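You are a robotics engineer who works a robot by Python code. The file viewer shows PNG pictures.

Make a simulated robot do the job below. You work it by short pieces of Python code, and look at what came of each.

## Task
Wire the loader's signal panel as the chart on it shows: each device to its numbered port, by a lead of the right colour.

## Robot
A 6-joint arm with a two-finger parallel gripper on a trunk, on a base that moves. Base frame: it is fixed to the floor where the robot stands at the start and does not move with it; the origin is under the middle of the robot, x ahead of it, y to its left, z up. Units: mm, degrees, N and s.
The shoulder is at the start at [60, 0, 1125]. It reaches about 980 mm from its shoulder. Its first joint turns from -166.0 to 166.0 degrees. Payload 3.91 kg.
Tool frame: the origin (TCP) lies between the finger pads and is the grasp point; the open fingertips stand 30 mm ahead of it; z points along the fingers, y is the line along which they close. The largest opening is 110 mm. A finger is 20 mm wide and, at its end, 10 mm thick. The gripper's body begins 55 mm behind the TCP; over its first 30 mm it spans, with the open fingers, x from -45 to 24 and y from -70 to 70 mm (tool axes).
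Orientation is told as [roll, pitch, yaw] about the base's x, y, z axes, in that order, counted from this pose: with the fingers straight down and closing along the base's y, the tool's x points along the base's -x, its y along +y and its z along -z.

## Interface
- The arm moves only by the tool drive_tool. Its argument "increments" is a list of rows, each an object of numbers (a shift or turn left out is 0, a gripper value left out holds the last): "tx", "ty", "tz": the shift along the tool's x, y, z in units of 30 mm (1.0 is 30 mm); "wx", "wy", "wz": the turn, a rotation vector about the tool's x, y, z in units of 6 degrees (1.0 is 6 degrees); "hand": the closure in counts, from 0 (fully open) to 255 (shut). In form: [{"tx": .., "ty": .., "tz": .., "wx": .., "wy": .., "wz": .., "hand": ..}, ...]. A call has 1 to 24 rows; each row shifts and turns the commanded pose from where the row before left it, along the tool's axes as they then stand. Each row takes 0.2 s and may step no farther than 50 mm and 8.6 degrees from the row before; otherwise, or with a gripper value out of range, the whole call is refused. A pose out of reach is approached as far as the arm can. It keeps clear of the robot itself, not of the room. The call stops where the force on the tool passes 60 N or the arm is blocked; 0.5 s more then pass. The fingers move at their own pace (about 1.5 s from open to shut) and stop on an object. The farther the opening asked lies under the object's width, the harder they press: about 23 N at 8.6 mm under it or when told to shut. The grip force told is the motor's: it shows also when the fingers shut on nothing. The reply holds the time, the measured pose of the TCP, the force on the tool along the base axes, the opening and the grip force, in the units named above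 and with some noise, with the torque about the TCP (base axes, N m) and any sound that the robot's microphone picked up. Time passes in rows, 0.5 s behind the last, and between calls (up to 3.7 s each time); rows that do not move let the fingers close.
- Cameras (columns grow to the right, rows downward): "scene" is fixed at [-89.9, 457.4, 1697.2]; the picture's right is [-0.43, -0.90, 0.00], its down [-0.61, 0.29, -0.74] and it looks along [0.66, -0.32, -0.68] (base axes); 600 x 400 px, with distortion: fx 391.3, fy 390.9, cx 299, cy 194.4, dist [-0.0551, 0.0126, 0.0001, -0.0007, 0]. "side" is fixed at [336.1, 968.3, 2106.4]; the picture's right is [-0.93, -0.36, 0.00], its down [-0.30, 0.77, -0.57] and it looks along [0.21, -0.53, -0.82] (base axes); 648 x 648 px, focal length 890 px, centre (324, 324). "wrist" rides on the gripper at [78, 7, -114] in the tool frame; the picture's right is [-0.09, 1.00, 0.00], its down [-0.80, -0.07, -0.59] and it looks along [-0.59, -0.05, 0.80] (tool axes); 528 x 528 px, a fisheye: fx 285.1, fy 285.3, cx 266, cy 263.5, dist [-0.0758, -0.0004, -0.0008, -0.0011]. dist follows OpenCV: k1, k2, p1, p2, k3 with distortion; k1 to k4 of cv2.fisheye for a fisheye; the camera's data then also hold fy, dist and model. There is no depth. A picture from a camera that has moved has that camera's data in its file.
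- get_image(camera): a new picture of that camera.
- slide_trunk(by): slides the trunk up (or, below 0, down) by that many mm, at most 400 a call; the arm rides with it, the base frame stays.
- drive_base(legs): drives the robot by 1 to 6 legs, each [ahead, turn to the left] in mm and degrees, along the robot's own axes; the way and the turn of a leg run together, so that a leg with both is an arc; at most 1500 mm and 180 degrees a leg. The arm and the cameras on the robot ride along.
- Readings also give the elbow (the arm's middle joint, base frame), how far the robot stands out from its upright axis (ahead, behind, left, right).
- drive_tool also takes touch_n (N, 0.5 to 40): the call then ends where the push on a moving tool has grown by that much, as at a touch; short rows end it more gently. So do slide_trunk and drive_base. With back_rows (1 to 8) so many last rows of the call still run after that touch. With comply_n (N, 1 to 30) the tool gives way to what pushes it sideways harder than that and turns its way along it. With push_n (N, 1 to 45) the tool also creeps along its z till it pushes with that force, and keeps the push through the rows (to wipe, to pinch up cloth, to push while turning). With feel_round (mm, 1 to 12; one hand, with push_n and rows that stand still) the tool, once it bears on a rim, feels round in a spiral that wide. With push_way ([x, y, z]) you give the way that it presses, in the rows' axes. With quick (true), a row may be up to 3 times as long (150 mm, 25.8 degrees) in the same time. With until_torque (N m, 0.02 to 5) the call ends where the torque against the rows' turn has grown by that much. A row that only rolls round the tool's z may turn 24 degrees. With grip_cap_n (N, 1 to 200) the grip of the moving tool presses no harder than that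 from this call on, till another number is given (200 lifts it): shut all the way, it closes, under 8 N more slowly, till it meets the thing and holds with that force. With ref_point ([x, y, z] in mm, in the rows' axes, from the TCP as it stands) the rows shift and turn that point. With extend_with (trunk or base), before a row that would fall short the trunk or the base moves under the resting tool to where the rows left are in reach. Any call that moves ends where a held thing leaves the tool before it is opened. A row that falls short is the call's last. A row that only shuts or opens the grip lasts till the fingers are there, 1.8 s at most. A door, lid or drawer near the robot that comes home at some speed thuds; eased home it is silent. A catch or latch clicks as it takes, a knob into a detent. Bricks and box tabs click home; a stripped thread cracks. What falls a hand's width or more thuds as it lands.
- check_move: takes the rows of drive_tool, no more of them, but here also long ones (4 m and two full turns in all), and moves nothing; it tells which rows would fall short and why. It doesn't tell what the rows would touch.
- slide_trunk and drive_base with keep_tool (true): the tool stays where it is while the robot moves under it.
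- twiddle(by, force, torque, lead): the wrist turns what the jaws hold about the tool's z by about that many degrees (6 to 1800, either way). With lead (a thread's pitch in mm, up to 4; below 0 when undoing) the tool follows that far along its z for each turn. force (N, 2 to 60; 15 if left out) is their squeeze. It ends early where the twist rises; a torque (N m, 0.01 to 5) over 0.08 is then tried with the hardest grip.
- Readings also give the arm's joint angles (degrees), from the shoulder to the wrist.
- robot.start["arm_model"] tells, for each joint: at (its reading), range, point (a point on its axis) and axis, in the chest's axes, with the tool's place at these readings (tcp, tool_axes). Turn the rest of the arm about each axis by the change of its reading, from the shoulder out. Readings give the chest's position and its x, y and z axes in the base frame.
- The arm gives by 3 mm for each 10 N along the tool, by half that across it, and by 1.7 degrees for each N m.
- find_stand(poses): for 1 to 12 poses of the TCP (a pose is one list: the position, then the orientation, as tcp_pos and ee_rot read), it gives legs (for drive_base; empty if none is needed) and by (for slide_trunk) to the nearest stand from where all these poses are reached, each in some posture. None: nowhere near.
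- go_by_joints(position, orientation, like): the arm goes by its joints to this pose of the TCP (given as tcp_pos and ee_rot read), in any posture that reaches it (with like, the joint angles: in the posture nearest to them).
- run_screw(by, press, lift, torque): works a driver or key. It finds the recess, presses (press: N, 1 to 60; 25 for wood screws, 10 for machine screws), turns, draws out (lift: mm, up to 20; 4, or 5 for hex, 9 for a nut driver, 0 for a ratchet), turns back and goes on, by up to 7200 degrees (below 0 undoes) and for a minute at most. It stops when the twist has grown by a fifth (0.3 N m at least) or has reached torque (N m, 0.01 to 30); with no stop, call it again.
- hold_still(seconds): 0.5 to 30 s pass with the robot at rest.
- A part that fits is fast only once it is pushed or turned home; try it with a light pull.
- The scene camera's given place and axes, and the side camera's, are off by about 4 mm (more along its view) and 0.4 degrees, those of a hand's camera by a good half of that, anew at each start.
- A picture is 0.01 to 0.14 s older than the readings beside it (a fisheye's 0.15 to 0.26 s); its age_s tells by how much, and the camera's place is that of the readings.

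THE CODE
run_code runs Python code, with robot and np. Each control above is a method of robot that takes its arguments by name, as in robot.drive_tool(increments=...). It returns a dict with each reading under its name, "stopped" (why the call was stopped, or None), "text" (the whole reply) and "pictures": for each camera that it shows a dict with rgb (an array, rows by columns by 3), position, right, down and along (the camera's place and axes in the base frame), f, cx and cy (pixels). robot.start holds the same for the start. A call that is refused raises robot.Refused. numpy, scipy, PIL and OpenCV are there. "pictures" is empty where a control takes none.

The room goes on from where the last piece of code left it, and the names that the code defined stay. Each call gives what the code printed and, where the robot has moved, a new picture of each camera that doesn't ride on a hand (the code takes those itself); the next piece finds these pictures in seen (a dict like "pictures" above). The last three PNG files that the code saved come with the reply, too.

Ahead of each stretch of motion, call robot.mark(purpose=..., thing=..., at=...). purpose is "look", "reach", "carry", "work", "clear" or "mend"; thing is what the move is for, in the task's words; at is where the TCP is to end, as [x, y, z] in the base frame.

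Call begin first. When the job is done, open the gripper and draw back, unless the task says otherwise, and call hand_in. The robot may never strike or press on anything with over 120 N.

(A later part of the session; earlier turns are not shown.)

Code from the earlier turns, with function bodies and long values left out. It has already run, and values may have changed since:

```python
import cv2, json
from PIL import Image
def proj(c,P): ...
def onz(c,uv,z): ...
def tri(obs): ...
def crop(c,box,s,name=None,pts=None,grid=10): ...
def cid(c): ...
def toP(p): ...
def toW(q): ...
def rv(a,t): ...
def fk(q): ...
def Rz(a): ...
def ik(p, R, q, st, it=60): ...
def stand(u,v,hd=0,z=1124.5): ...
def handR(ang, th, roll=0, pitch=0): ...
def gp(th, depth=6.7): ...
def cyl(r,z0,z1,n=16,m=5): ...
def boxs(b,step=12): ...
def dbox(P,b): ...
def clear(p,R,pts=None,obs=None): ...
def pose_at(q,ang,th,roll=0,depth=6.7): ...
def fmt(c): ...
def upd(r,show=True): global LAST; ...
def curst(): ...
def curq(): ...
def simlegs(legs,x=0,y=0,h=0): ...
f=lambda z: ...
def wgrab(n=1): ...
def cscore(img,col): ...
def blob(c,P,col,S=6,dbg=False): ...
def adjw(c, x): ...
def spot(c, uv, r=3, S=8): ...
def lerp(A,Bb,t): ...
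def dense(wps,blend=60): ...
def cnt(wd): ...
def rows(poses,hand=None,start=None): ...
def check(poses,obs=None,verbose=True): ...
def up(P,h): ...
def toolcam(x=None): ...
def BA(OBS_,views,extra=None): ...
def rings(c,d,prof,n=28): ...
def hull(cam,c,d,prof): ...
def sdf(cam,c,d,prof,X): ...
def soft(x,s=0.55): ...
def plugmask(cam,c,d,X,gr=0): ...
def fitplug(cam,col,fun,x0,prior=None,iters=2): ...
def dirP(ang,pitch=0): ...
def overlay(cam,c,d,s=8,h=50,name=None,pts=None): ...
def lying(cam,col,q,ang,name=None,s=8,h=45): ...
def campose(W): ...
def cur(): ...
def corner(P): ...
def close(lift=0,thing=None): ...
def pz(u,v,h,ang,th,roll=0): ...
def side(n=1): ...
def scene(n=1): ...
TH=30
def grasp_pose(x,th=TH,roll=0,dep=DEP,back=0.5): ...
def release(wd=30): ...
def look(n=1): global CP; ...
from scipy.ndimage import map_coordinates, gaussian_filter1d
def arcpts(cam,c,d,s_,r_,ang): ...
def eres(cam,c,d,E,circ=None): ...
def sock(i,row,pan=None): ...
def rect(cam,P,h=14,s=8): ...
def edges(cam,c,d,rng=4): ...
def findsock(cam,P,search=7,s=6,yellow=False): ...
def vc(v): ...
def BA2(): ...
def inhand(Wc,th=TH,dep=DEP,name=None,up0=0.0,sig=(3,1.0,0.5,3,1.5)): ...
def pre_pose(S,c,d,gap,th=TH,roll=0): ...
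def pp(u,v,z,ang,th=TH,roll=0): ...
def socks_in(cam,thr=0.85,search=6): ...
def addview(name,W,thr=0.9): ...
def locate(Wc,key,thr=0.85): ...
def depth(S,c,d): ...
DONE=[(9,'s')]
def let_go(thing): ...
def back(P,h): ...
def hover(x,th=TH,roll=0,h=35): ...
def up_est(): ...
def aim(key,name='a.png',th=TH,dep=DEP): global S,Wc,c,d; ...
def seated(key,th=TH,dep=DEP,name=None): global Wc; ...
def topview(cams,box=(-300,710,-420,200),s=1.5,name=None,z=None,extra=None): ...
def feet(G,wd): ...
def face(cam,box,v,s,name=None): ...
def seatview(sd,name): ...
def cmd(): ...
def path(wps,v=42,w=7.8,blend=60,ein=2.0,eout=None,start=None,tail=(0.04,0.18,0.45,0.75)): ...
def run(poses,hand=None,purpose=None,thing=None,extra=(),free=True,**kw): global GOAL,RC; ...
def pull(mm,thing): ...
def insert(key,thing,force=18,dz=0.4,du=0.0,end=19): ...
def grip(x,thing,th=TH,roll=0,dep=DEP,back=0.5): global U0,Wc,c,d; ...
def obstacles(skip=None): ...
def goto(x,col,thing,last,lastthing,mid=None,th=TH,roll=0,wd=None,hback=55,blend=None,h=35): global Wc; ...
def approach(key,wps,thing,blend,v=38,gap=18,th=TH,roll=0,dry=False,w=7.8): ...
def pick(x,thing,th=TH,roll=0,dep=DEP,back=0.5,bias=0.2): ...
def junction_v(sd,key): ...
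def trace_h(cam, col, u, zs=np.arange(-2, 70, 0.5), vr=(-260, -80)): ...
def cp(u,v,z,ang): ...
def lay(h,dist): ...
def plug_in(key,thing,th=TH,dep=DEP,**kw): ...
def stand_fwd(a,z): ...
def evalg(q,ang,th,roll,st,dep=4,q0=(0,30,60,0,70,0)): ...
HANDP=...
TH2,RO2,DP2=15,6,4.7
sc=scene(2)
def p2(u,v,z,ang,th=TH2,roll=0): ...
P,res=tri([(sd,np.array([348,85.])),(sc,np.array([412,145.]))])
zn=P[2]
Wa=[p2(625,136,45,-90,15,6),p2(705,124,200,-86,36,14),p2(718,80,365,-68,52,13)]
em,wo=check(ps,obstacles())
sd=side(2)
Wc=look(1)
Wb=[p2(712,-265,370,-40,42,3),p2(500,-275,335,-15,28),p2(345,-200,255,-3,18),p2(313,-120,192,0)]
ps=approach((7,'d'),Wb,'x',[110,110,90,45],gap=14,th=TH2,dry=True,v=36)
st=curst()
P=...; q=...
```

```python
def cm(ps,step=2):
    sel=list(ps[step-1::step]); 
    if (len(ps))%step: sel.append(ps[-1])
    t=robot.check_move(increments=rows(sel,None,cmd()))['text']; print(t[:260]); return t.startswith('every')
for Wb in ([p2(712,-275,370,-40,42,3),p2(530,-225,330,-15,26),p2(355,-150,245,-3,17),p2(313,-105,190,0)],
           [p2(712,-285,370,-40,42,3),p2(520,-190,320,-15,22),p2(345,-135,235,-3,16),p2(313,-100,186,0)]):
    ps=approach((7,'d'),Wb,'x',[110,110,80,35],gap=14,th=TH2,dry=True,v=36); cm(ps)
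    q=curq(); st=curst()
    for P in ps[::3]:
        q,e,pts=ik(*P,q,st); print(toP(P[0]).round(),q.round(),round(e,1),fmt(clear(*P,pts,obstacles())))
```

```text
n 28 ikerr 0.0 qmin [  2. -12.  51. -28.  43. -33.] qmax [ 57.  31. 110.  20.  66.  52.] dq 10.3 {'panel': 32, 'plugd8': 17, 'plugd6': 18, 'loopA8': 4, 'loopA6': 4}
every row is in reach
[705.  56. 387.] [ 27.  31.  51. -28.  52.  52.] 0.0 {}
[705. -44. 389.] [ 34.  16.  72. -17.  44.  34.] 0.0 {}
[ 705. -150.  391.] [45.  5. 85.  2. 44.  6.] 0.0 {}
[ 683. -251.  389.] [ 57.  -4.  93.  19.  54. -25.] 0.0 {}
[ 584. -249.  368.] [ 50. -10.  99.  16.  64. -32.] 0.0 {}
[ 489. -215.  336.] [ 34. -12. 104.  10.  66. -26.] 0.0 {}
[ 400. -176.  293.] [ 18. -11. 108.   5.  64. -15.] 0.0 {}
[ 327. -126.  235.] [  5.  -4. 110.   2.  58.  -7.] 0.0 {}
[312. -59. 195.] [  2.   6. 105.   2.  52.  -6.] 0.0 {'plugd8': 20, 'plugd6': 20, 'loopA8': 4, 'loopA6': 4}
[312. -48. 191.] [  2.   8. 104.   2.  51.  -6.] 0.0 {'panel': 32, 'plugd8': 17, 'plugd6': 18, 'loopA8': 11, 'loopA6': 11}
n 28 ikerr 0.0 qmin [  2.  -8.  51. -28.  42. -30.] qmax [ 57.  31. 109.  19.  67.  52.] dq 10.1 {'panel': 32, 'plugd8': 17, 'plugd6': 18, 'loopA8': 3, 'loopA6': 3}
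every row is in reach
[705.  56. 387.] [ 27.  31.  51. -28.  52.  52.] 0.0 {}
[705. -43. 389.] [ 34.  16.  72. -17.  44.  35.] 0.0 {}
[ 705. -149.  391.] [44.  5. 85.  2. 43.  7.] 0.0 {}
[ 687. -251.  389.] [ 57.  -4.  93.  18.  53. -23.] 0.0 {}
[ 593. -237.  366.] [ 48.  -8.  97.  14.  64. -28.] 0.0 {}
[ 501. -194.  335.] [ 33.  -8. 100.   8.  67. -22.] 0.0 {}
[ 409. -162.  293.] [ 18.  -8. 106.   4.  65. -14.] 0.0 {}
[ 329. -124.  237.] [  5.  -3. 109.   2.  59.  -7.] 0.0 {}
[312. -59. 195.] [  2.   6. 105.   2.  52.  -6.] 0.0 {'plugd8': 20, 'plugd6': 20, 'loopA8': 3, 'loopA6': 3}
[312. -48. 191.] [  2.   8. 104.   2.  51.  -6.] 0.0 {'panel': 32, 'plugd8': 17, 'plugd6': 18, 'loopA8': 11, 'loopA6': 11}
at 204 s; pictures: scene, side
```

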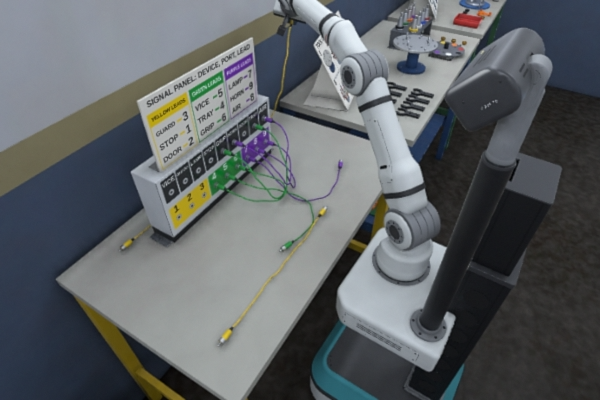

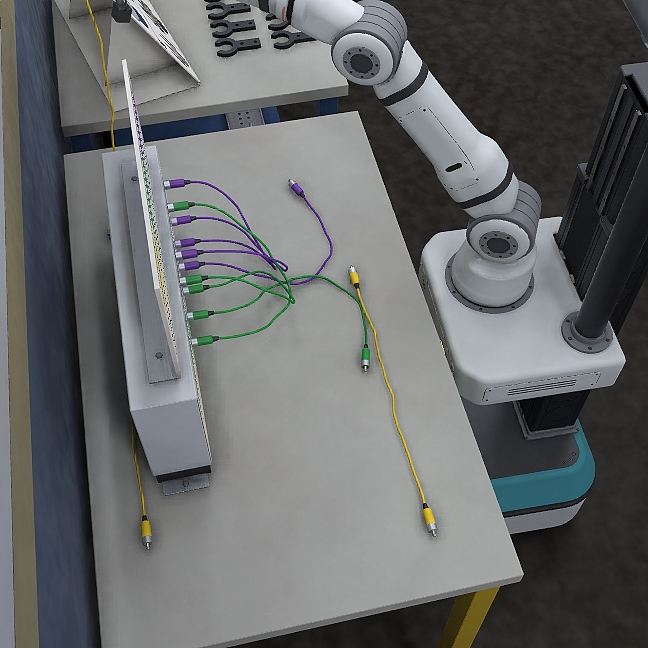

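```python
Wb=[p2(712,-275,370,-40,42,3),p2(530,-222,330,-15,26),p2(355,-150,248,-3,17),p2(313,-105,195,0)]
ps=approach((7,'d'),Wb,'x',[110,110,80,35],gap=16,th=TH2,dry=True,v=36)
assert cm(ps)
TY2='yellow lead (DOOR - port 2)'
r=run(ps,purpose='carry',thing=TY2)
aim((7,'d'),'b.png',th=TH2,dep=DP2)
sd=side(2); topview(sd,(100,710,-420,210),1.5,'a.png',z=2)
```

```text
n 28 ikerr 0.0 qmin [  2. -12.  51. -28.  43. -32.] qmax [ 57.  31. 109.  20.  66.  52.] dq 10.3 {'panel': 34, 'plugd8': 17, 'plugd6': 18, 'loopA8': 4, 'loopA6': 4}
every row is in reach
stop: None | P [312.23 -72.59 203.6 ] rot [-0.2, -16.3, 33.8] F(uvz) [ 0.67 -0.8   0.8 ] w 12.7 23.4 q [2.2, 4.1, 0.0, 106.0, 1.4, 53.7, -5.5]
    ["joints allow a turn about the tool's z of: [170.0, -160.0]"]
stop: None | P [309.98 -50.32 190.8 ] rot [-0.1, -17.1, 33.8] F(uvz) [-0.5  -1.11 -0.1 ] w 12.7 23.1 q [1.8, 7.3, 0.0, 104.5, 1.5, 51.2, -5.2]
    ["joints allow a turn about the tool's z of: [170.0, -160.0]"]
    err(uvz) [-1.71 -0.59  0.28] [-0.01 -0.09 -0.22]
in hand along,side,up,pitch,yaw [-1.99  0.18  0.57 -0.72 -0.24] rms 0.39 n [11, 11, 11] tip px [272.42 258.96]
sockets [('s1', 0.86), ('s2', 0.91), ('s3', 0.93), ('d3', 0.98), ('d4', 0.98), ('d7', 0.97)] shift [-0.4  -0.02 -0.94] res 0.17
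tip-socket [ -1.1  -16.71   2.06] dir [0.   1.   0.02]
at 211 s; pictures: scene, side, b.png, a.png
```

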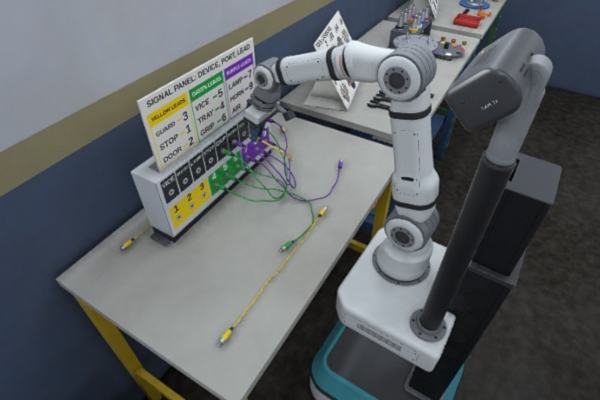

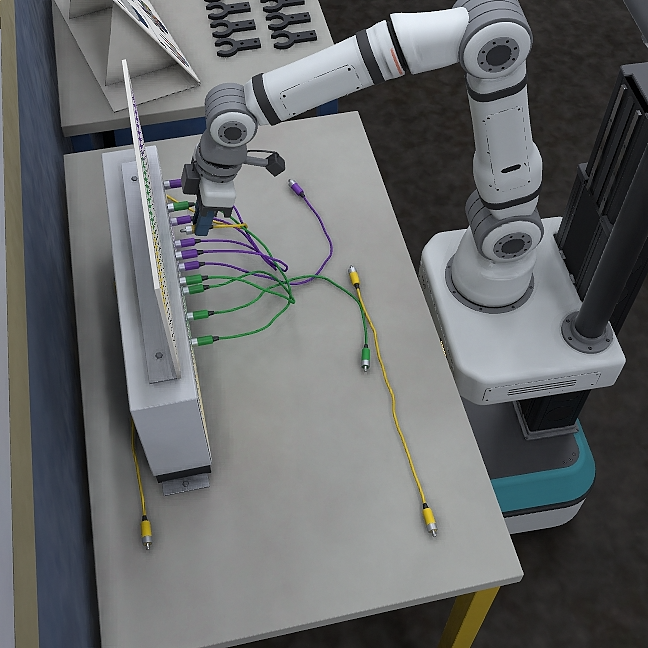

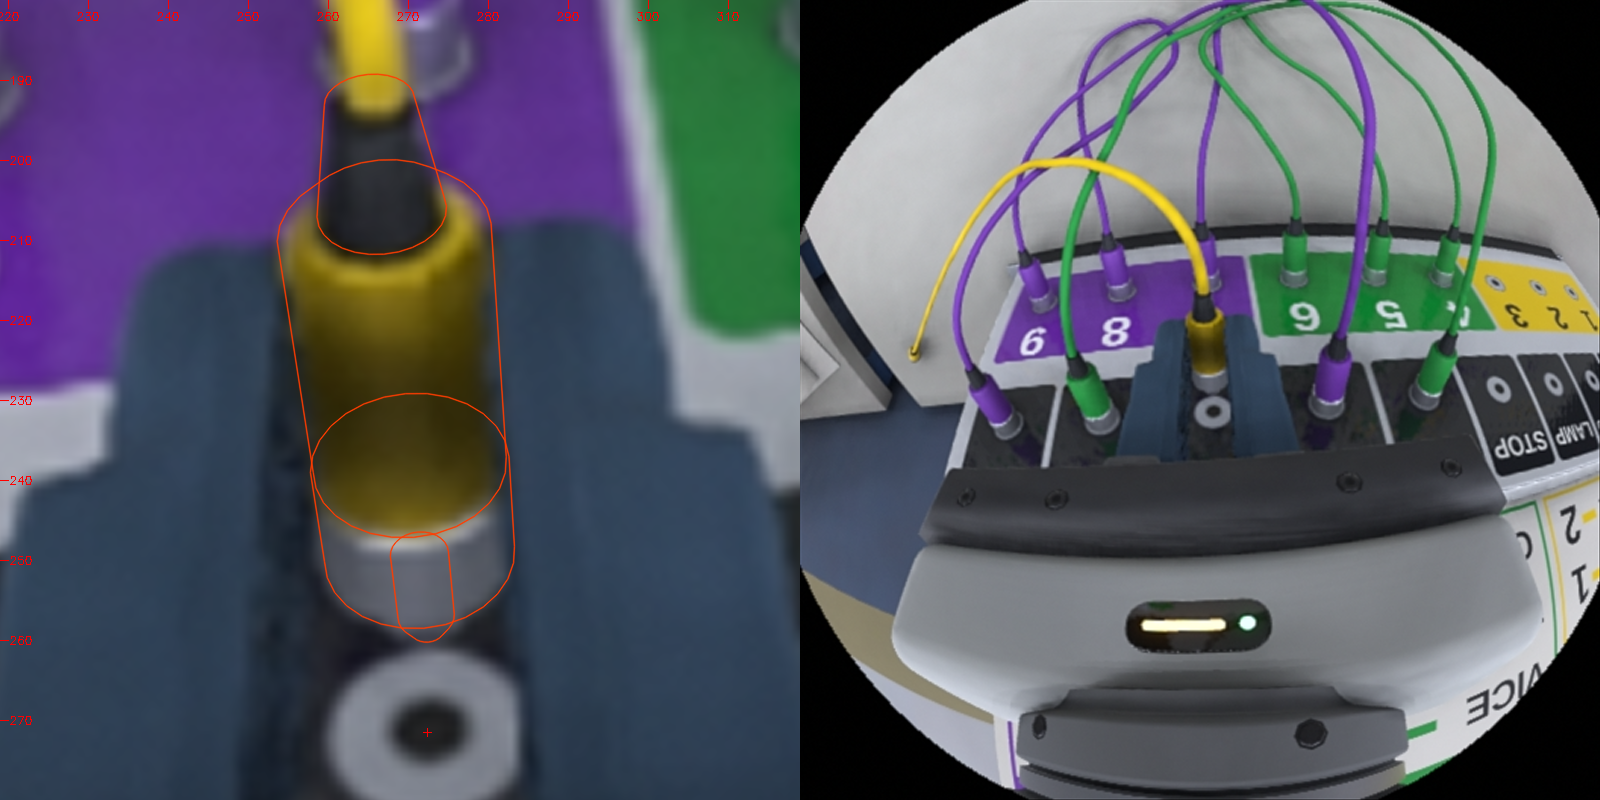

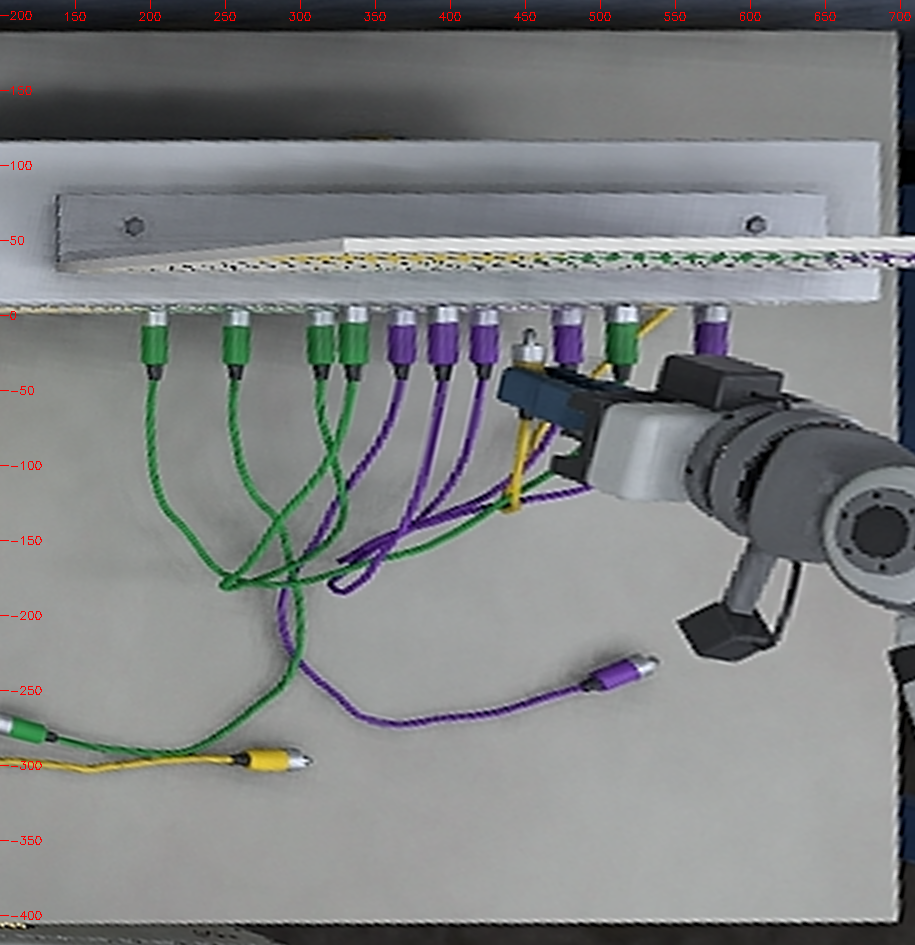

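```python
ok=plug_in((7,'d'),TY2,th=TH2,dep=DP2,dz=0.4)
sd=side(3); print(ok,junction_v(sd,(7,'d')),[junction_v(sd,k) for k in DONE])
```

```text
stop: stopped in row 15: the force on the tool changed by as much as was asked; the commanded pose now lies on the row's line, as far along as the tool got | P [311.55 -26.63 189.7 ] rot [-0.4, -16.4, 33.8] F(uvz) [ 0.26 -5.21  2.8 ] w 12.7 23.1 q [1.6, 11.1, 0.0, 99.6, 1.0, 53.1, -4.7]
    ["joints allow a turn about the tool's z of: [170.0, -160.0]", 'heard: snap', "stopped in row 15: the force on the tool changed by as much as was asked; the commanded pose now lies on the row's line, as far along as the tool got"]
    err(uvz) [  0.4  -12.37   0.29] [-0.71 -0.35 -0.24]
in hand along,side,up,pitch,yaw [-2.56  0.06  0.69  1.94 -0.05] rms 0.46 n [11, 11, 11] tip px [272.41 260.32]
sockets [('s2', 0.87), ('s3', 0.91), ('d3', 0.97), ('d4', 0.98)] shift [ 0.26 -0.17 -0.26] res 0.08
TARGET SOCKET NOT SEEN
seat [-0.31  6.46  1.77]
stop: None | P [311.67 -27.19 189.2 ] rot [0.1, -17.3, 33.5] F(uvz) [1.1  4.19 0.6 ] w 12.7 22.7 q [1.8, 10.5, 0.0, 100.5, 1.7, 51.8, -5.2]
    ["joints allow a turn about the tool's z of: [170.0, -160.0]"]
    err(uvz) [ 0.22  2.73 -1.15] [ 0.19  0.13 -0.39]
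in hand along,side,up,pitch,yaw [-2.59  0.07  0.7   1.83 -0.08] rms 0.41 n [11, 11, 11] tip px [272.4  260.23]
sockets [('s2', 0.88), ('s3', 0.92), ('d3', 0.97), ('d4', 0.98)] shift [-0.17  0.35 -0.54] res 0.15
TARGET SOCKET NOT SEEN
seat [-0.05  5.82  1.77]
True -9.2 [-7.9, -7.5, -1.1, -7.8, -8.4, -8.1, -8.0, -8.3, -8.0, -8.0, -9.2]
at 215 s; pictures: scene, side, b.png
```

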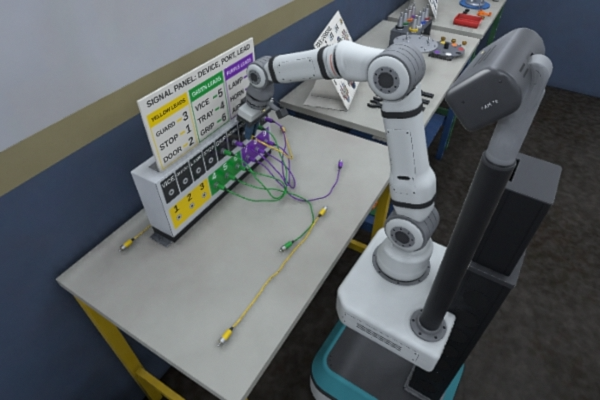

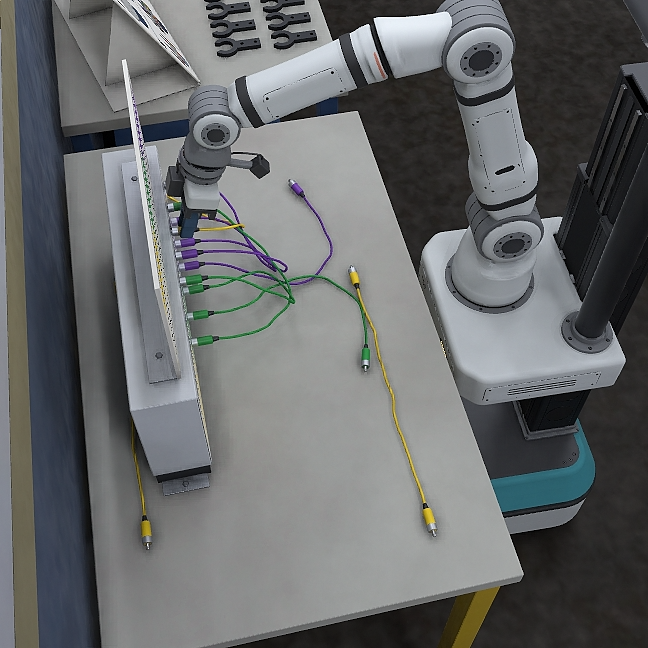

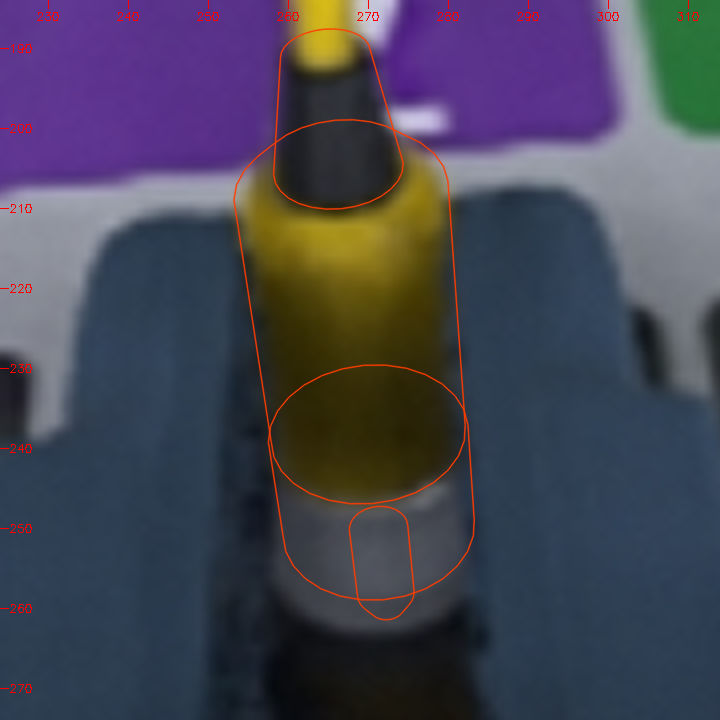

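```python
sd=side(6)
q=toP(sock(7,'d'))
topview(sd,(190,430,-60,20),6,'a.png',z=q[2]+4)
vs=np.arange(-20,4,0.5)
for key in [(5,'d'),(6,'d'),(7,'d'),(8,'d')]:
    q=toP(sock(*key)); prof=0
    for du in (-3,-1,1):
        X=toW(np.c_[np.full(len(vs),q[0]+du),vs,np.full(len(vs),q[2]+4)]); uv=proj(sd,X)
        prof=prof+map_coordinates(sd['rgb'].astype(float).min(2),[uv[:,1],uv[:,0]],order=3)/3
    print(key,prof.round().astype(int))
```

```text
(5, 'd') [ 54  53  53  54  54  53  53  52  52  53  54  55  56  56  56  57  60  61  60  55  49  52  70 102 138 165 179 181 177 173 172 172 173 173 171 168 170 180 191
 193 174 138 103  86  93 113 134 149]
(6, 'd') [ 54  54  54  55  54  54  53  52  52  53  54  55  55  55  55  55  56  58  57  54  49  47  58  84 125 165 191 197 188 178 174 176 180 180 178 176 179 187 195
 193 176 146 116  97  95 108 126 141]
(7, 'd') [ 38  36  33  29  26  23  21  20  20  23  28  39  53  65  69  64  56  47  41  43  57  84 117 146 163 169 169 169 170 173 175 176 175 172 172 178 194 210 210
 180 125  69  34  28  41  59  75  91]
(8, 'd') [ 61  60  58  55  53  53  54  53  52  51  52  54  57  59  59  60  61  62  63  61  56  53  61  87 130 173 203 210 202 189 183 184 187 187 185 183 187 199 212
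 212 190 148 105  78  77  90 104 109]
at 215 s; pictures: a.png
```

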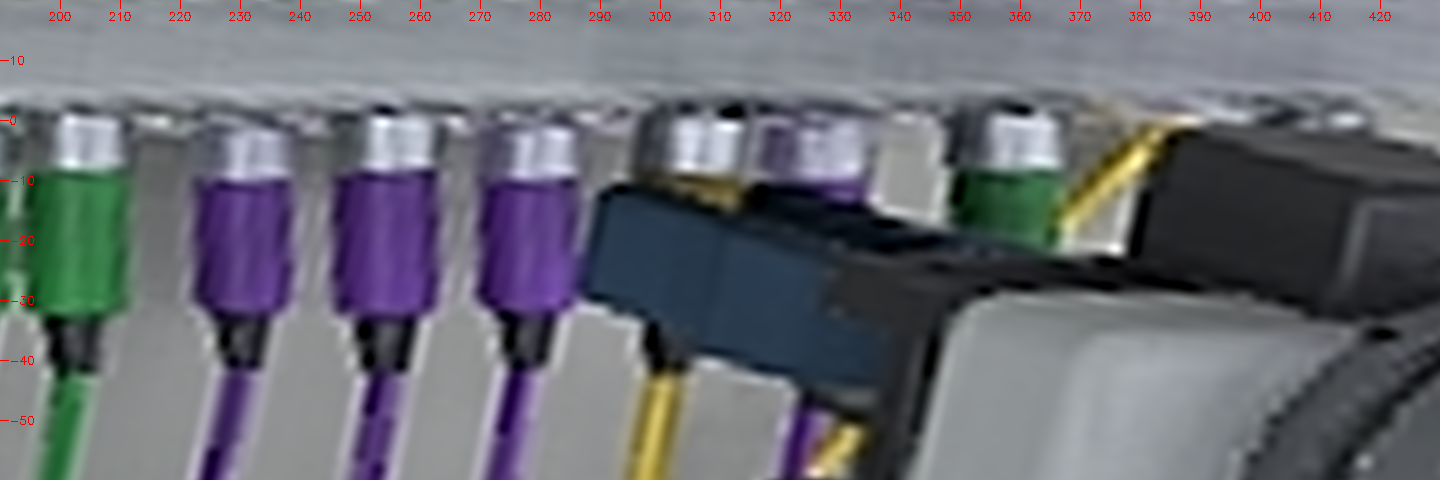

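```python
Wc=look(3); sc=scene(6)
crop(Wc,(30,70,300,300),4,'a.png',grid=20)
crop(sc,(240,100,320,180),12,'b.png',grid=10)
topview(Wc,(450,700,-100,150),4,'c.png',z=5)
print(HANDP[HANDP[:,0]>60].min(0),HANDP[HANDP[:,0]>60].max(0))
```

```text
[  68.   -9. -142.] [ 104.   23. -105.]
at 215 s; pictures: a.png, b.png, c.png
```

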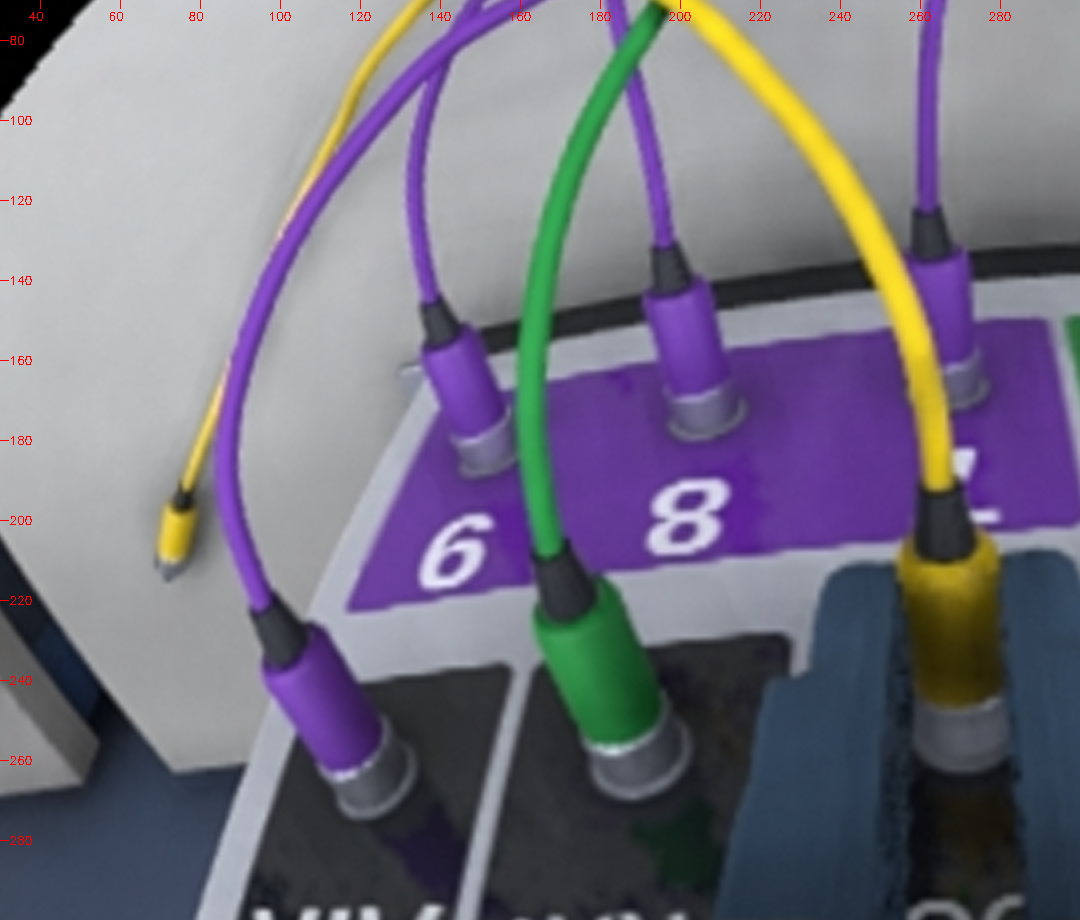

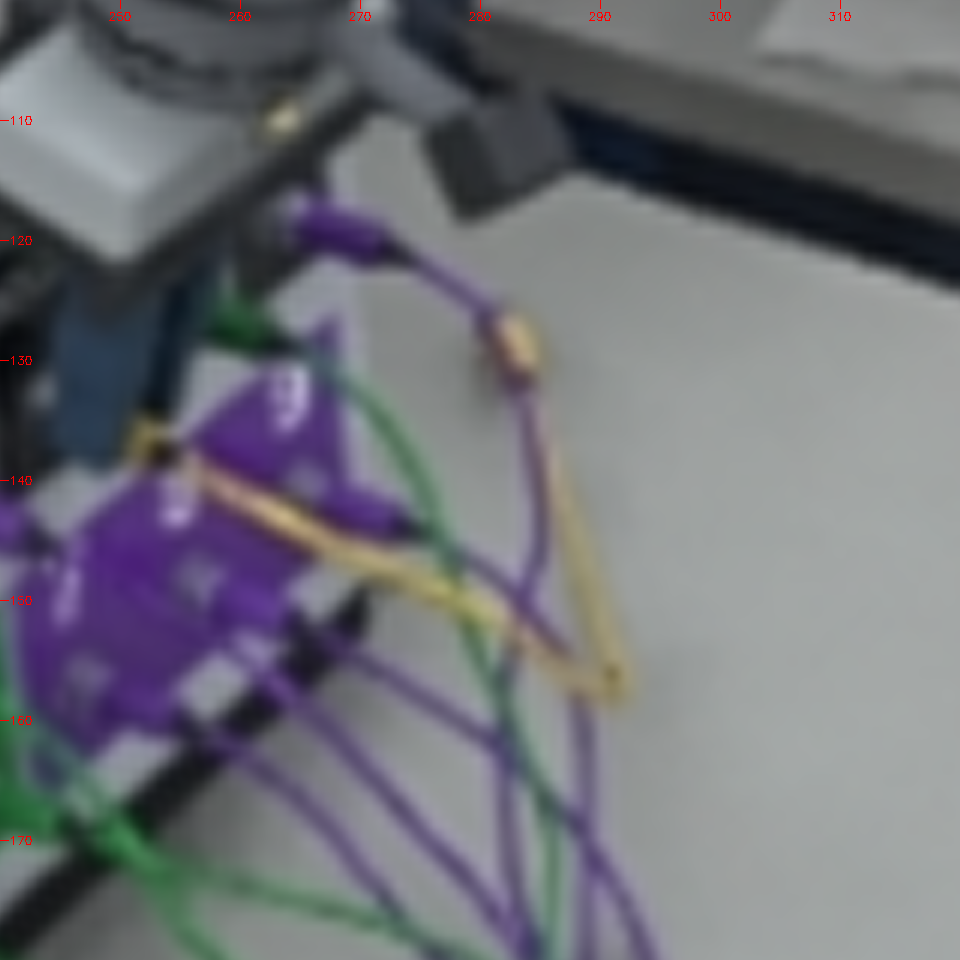

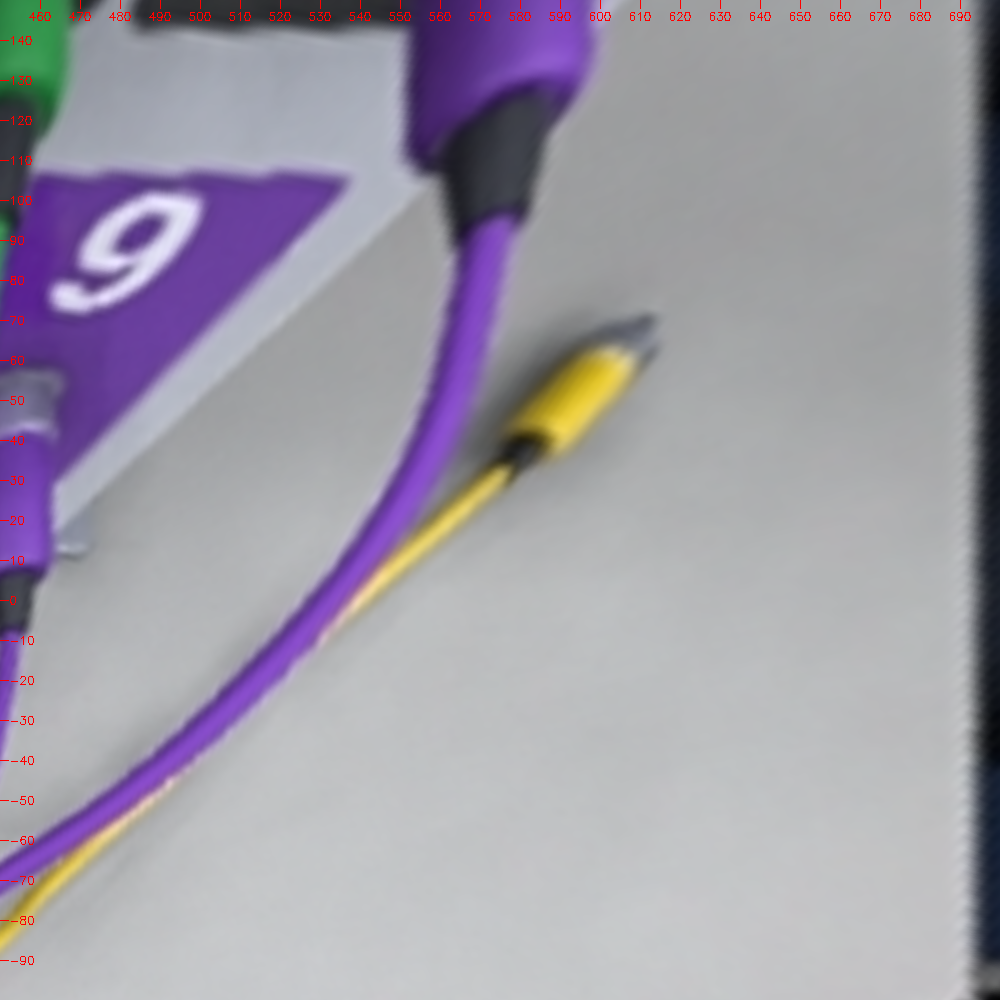

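```python
x=lying(Wc,'Y',[596,52],-43)
H=hover(x,TH,0,35)
mid=[pp(470,-95,235,-18,22),pp(588,0,150,-38,28)]
wps=[back(cur(),50)]+mid+[up(H,50),H]
ps=path(wps,blend=[35,80,80,60],tail=(0.01,0.08,0.25,0.5,0.8)); em,wo=check(ps,obstacles((7,'d'))); cm(ps)
check([grasp_pose(x)],obstacles())
```

```text
plug [588.9   46.23 -41.64] rms 0.14 grow 0.01
n 16 ikerr 0.0 qmin [  2.   2.  90. -18.  28.  -6.] qmax [ 25.  32. 101.   2.  57.  31.] dq 6.6 {'panel': 16, 'arm_panel': 25, 'chart': 25, 'plugd9': 34, 'plugd8': 20, 'plugd6': 20, 'loopA9': 37, 'loopA8': 31, 'loopA6': 31}
every row is in reach
n 1 ikerr 0.0 qmin [ 22.  34.  94. -21.  24.  34.] qmax [ 22.  34.  94. -21.  24.  34.] dq 39.2 {'panel': 32, 'arm_panel': 22, 'plugs9': 39, 'loopA9': 37}
at 215 s; pictures: scene, side
```

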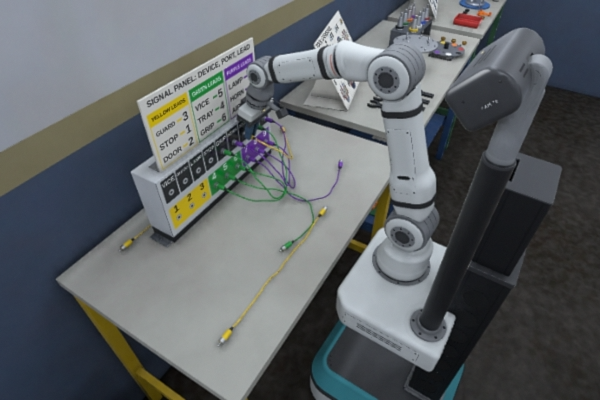

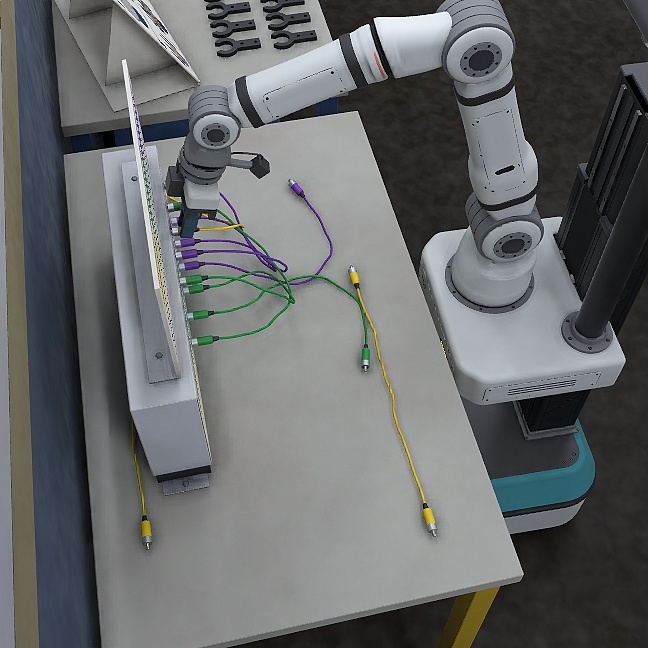

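```python
x=goto(np.array([591,48,-42.]),'Y',TY2,(7,'d'),TY2,mid=mid,hback=50)
```

```text
stop: None | P [312.14 -27.74 189.2 ] rot [0.1, -17.2, 34.1] F(uvz) [ 0.06 -0.64  0.3 ] w 28.9 0.0 q [1.8, 10.4, 0.0, 100.9, 2.0, 51.6, -5.9]
    ['mean force: [1.14, 0.13, 0.28]', "joints allow a turn about the tool's z of: [170.0, -160.0]"]
n 16 ikerr 0.0 qmin [  2.   2.  90. -18.  29.  -6.] qmax [ 25.  32. 101.   2.  57.  31.] dq 6.7 {'panel': 17, 'arm_panel': 25, 'chart': 26, 'plugd9': 36, 'plugd8': 19, 'plugd6': 21, 'loopA9': 38, 'loopA8': 30, 'loopA6': 30}
stop: None | P [584.85  42.17  64.3 ] rot [0.0, -29.9, -8.6] F(uvz) [-0.67  0.44  0.2 ] w 28.9 0.0 q [22.1, 32.2, 0.0, 91.5, -18.0, 28.9, 31.2]
    ["joints allow a turn about the tool's z of: [140.0, -200.0]"]
    err(uvz) [ 0.82  1.92 -0.48] [-0.07  0.07 -0.22]
plug [590.21  47.49 -42.88] rms 0.079 grow -0.66
at 219 s; pictures: scene, side, a.png
```

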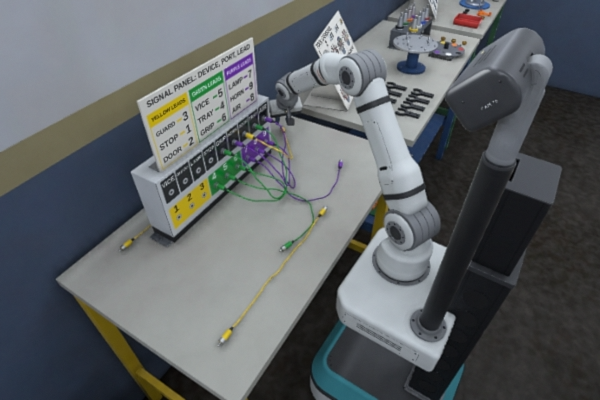

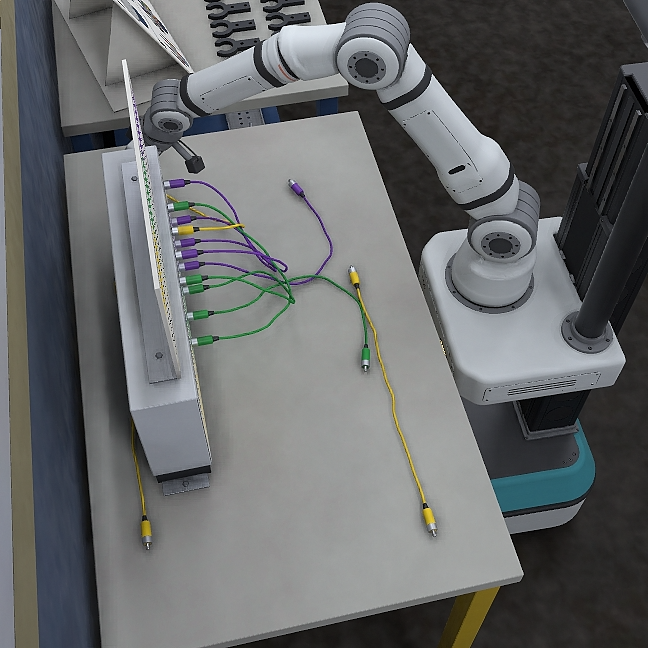

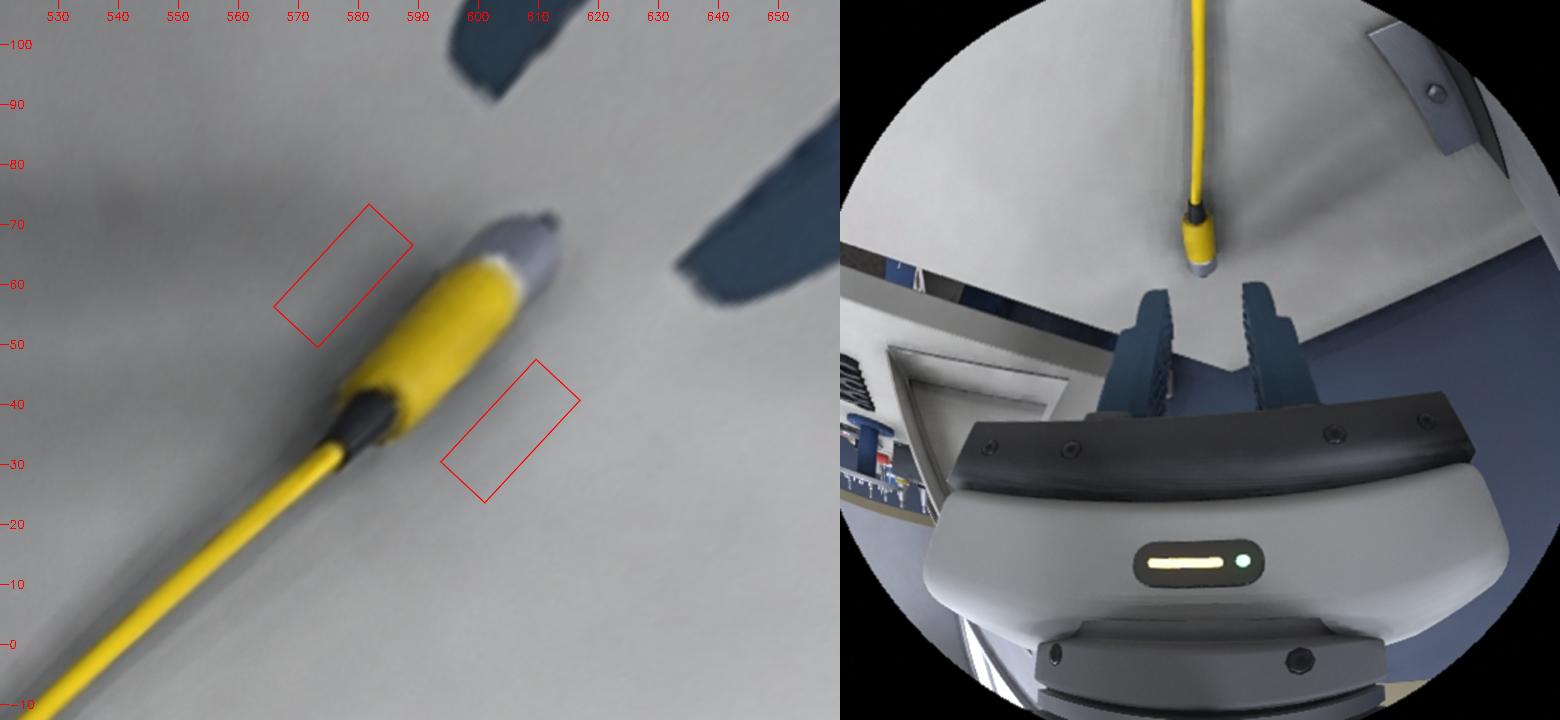

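```python
grip(x,TY2)
Wb=[pp(x[0]-2,x[1]-8,85,x[2]),pp(545,-105,235,-20,26),pp(300,-125,275,0,24),pp(75,-135,200,3,28),pp(51,-112,84,0)]
ps=approach((2,'s'),Wb,TY2,[45,100,110,70,35],dry=True); cm(ps)
q=curq(); st=curst()
for P in ps[::3]:
    q,e,pts=ik(*P,q,st); print(toP(P[0]).round(),q.round(),round(e,1),fmt(clear(*P,pts,obstacles())))
```

```text
stop: None | P [582.38  39.37  29.  ] rot [0.0, -29.6, -9.0] F(uvz) [ 0.08 -0.06 -0.1 ] w 12.3 22.8 q [22.0, 34.1, 0.0, 94.1, -21.6, 24.8, 35.6]
    ["joints allow a turn about the tool's z of: [130.0, -210.0]"]
    err(uvz) [-0.74 -0.48 -0.45] [-0.29  0.27  0.26]
err [-1.51 -0.97 -0.29] corner -1.5235786148015222
in hand along,side,up,pitch,yaw [ 1.38  0.15  0.57 -1.18 -0.33] rms 0.62 n [11, 11, 11] tip px [271.71 247.92]
n 29 ikerr 0.0 qmin [-36. -11.  92. -34.  26. -14.] qmax [ 28.  33. 120.   6.  56.  58.] dq 8.7 {'panel': 29, 'arm_panel': 20, 'plugd9': 32, 'loopA9': 34}
every row is in reach
[582.  38.  44.] [ 22.  33.  94. -21.  26.  35.] 0.0 {'panel': 31, 'arm_panel': 20, 'loopA9': 35}
[574.   4. 138.] [ 24.  23.  94. -11.  35.  20.] 0.0 {'panel': 30}
[550. -70. 216.] [ 28.   9. 100.   2.  43.  -5.] 0.0 {}
[ 472. -118.  270.] [ 24.  -2. 105.   6.  53. -14.] 0.0 {}
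[ 364. -128.  287.] [ 11.  -8. 108.   4.  56.  -9.] 0.0 {}
[ 255. -136.  281.] [ -6. -11. 111.  -2.  54.   4.] 0.0 {}
[ 149. -141.  250.] [-23.  -8. 114. -11.  49.  24.] 0.0 {}
[  68. -136.  183.] [-35.  -0. 118. -23.  40.  45.] 0.0 {}
[ 51. -89. 102.] [-34.  11. 118. -34.  29.  58.] 0.0 {}
[ 51. -59.  96.] [-32.  15. 114. -33.  27.  56.] 0.0 {'panel': 38}
at 221 s; pictures: scene, side
```

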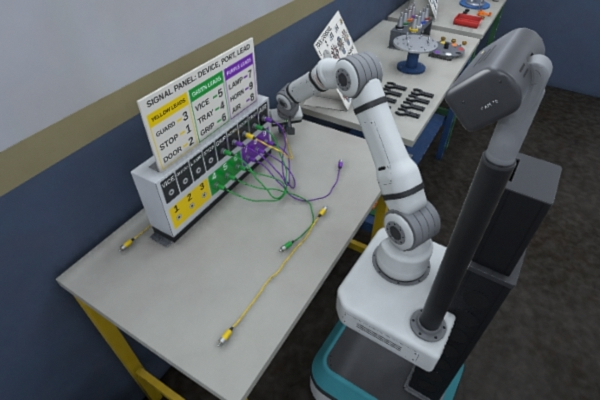

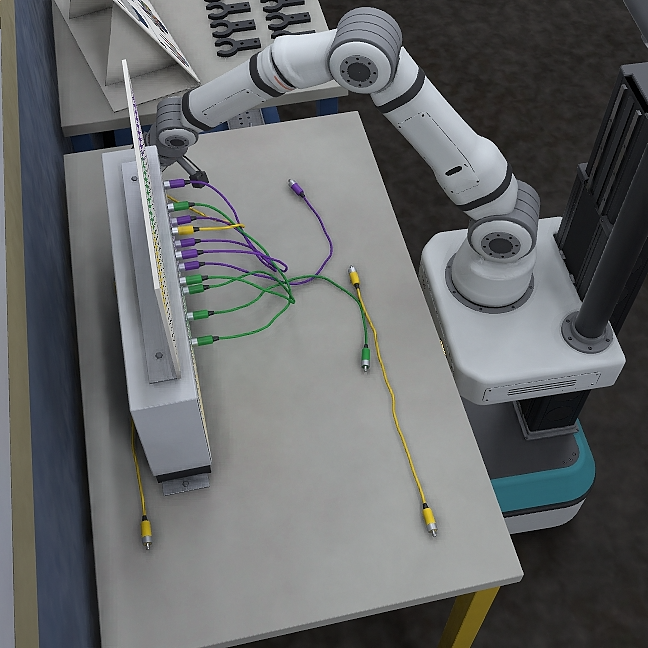

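```python
r=approach((2,'s'),Wb,TY2,[45,100,110,70,35])
aim((2,'s'))
```

```text
n 29 ikerr 0.0 qmin [-36. -11.  92. -34.  26. -14.] qmax [ 28.  33. 120.   6.  56.  58.] dq 8.7 {'panel': 29, 'arm_panel': 20, 'plugd9': 32, 'loopA9': 34}
stop: None | P [  51.32 -115.53  115.1 ] rot [-0.2, -30.0, 34.0] F(uvz) [ 0.33 -0.58  0.3 ] w 12.3 23.0 q [-36.4, 7.5, 0.0, 120.2, -33.0, 30.9, 59.0]
    ["joints allow a turn about the tool's z of: [110.0, -230.0]"]
stop: None | P [ 50.94 -59.92  96.1 ] rot [-0.2, -31.1, 33.9] F(uvz) [ 0.03 -0.86  0.7 ] w 12.3 23.3 q [-32.6, 14.8, 0.0, 114.2, -33.8, 27.6, 56.8]
    ["joints allow a turn about the tool's z of: [110.0, -230.0]"]
    err(uvz) [-0.41 -1.3  -0.29] [-0.08 -0.17 -0.32]
in hand along,side,up,pitch,yaw [ 0.22 -0.04  0.55  0.19  0.02] rms 0.79 n [11, 11, 11] tip px [271.66 248.15]
sockets [('s1', 0.98), ('s2', 0.91), ('s3', 0.98)] shift [0.95 0.33 0.12] res 0.11
tip-socket [ -1.36 -20.73  -0.11] dir [-0.    1.    0.02]
at 228 s; pictures: scene, side, a.png
```

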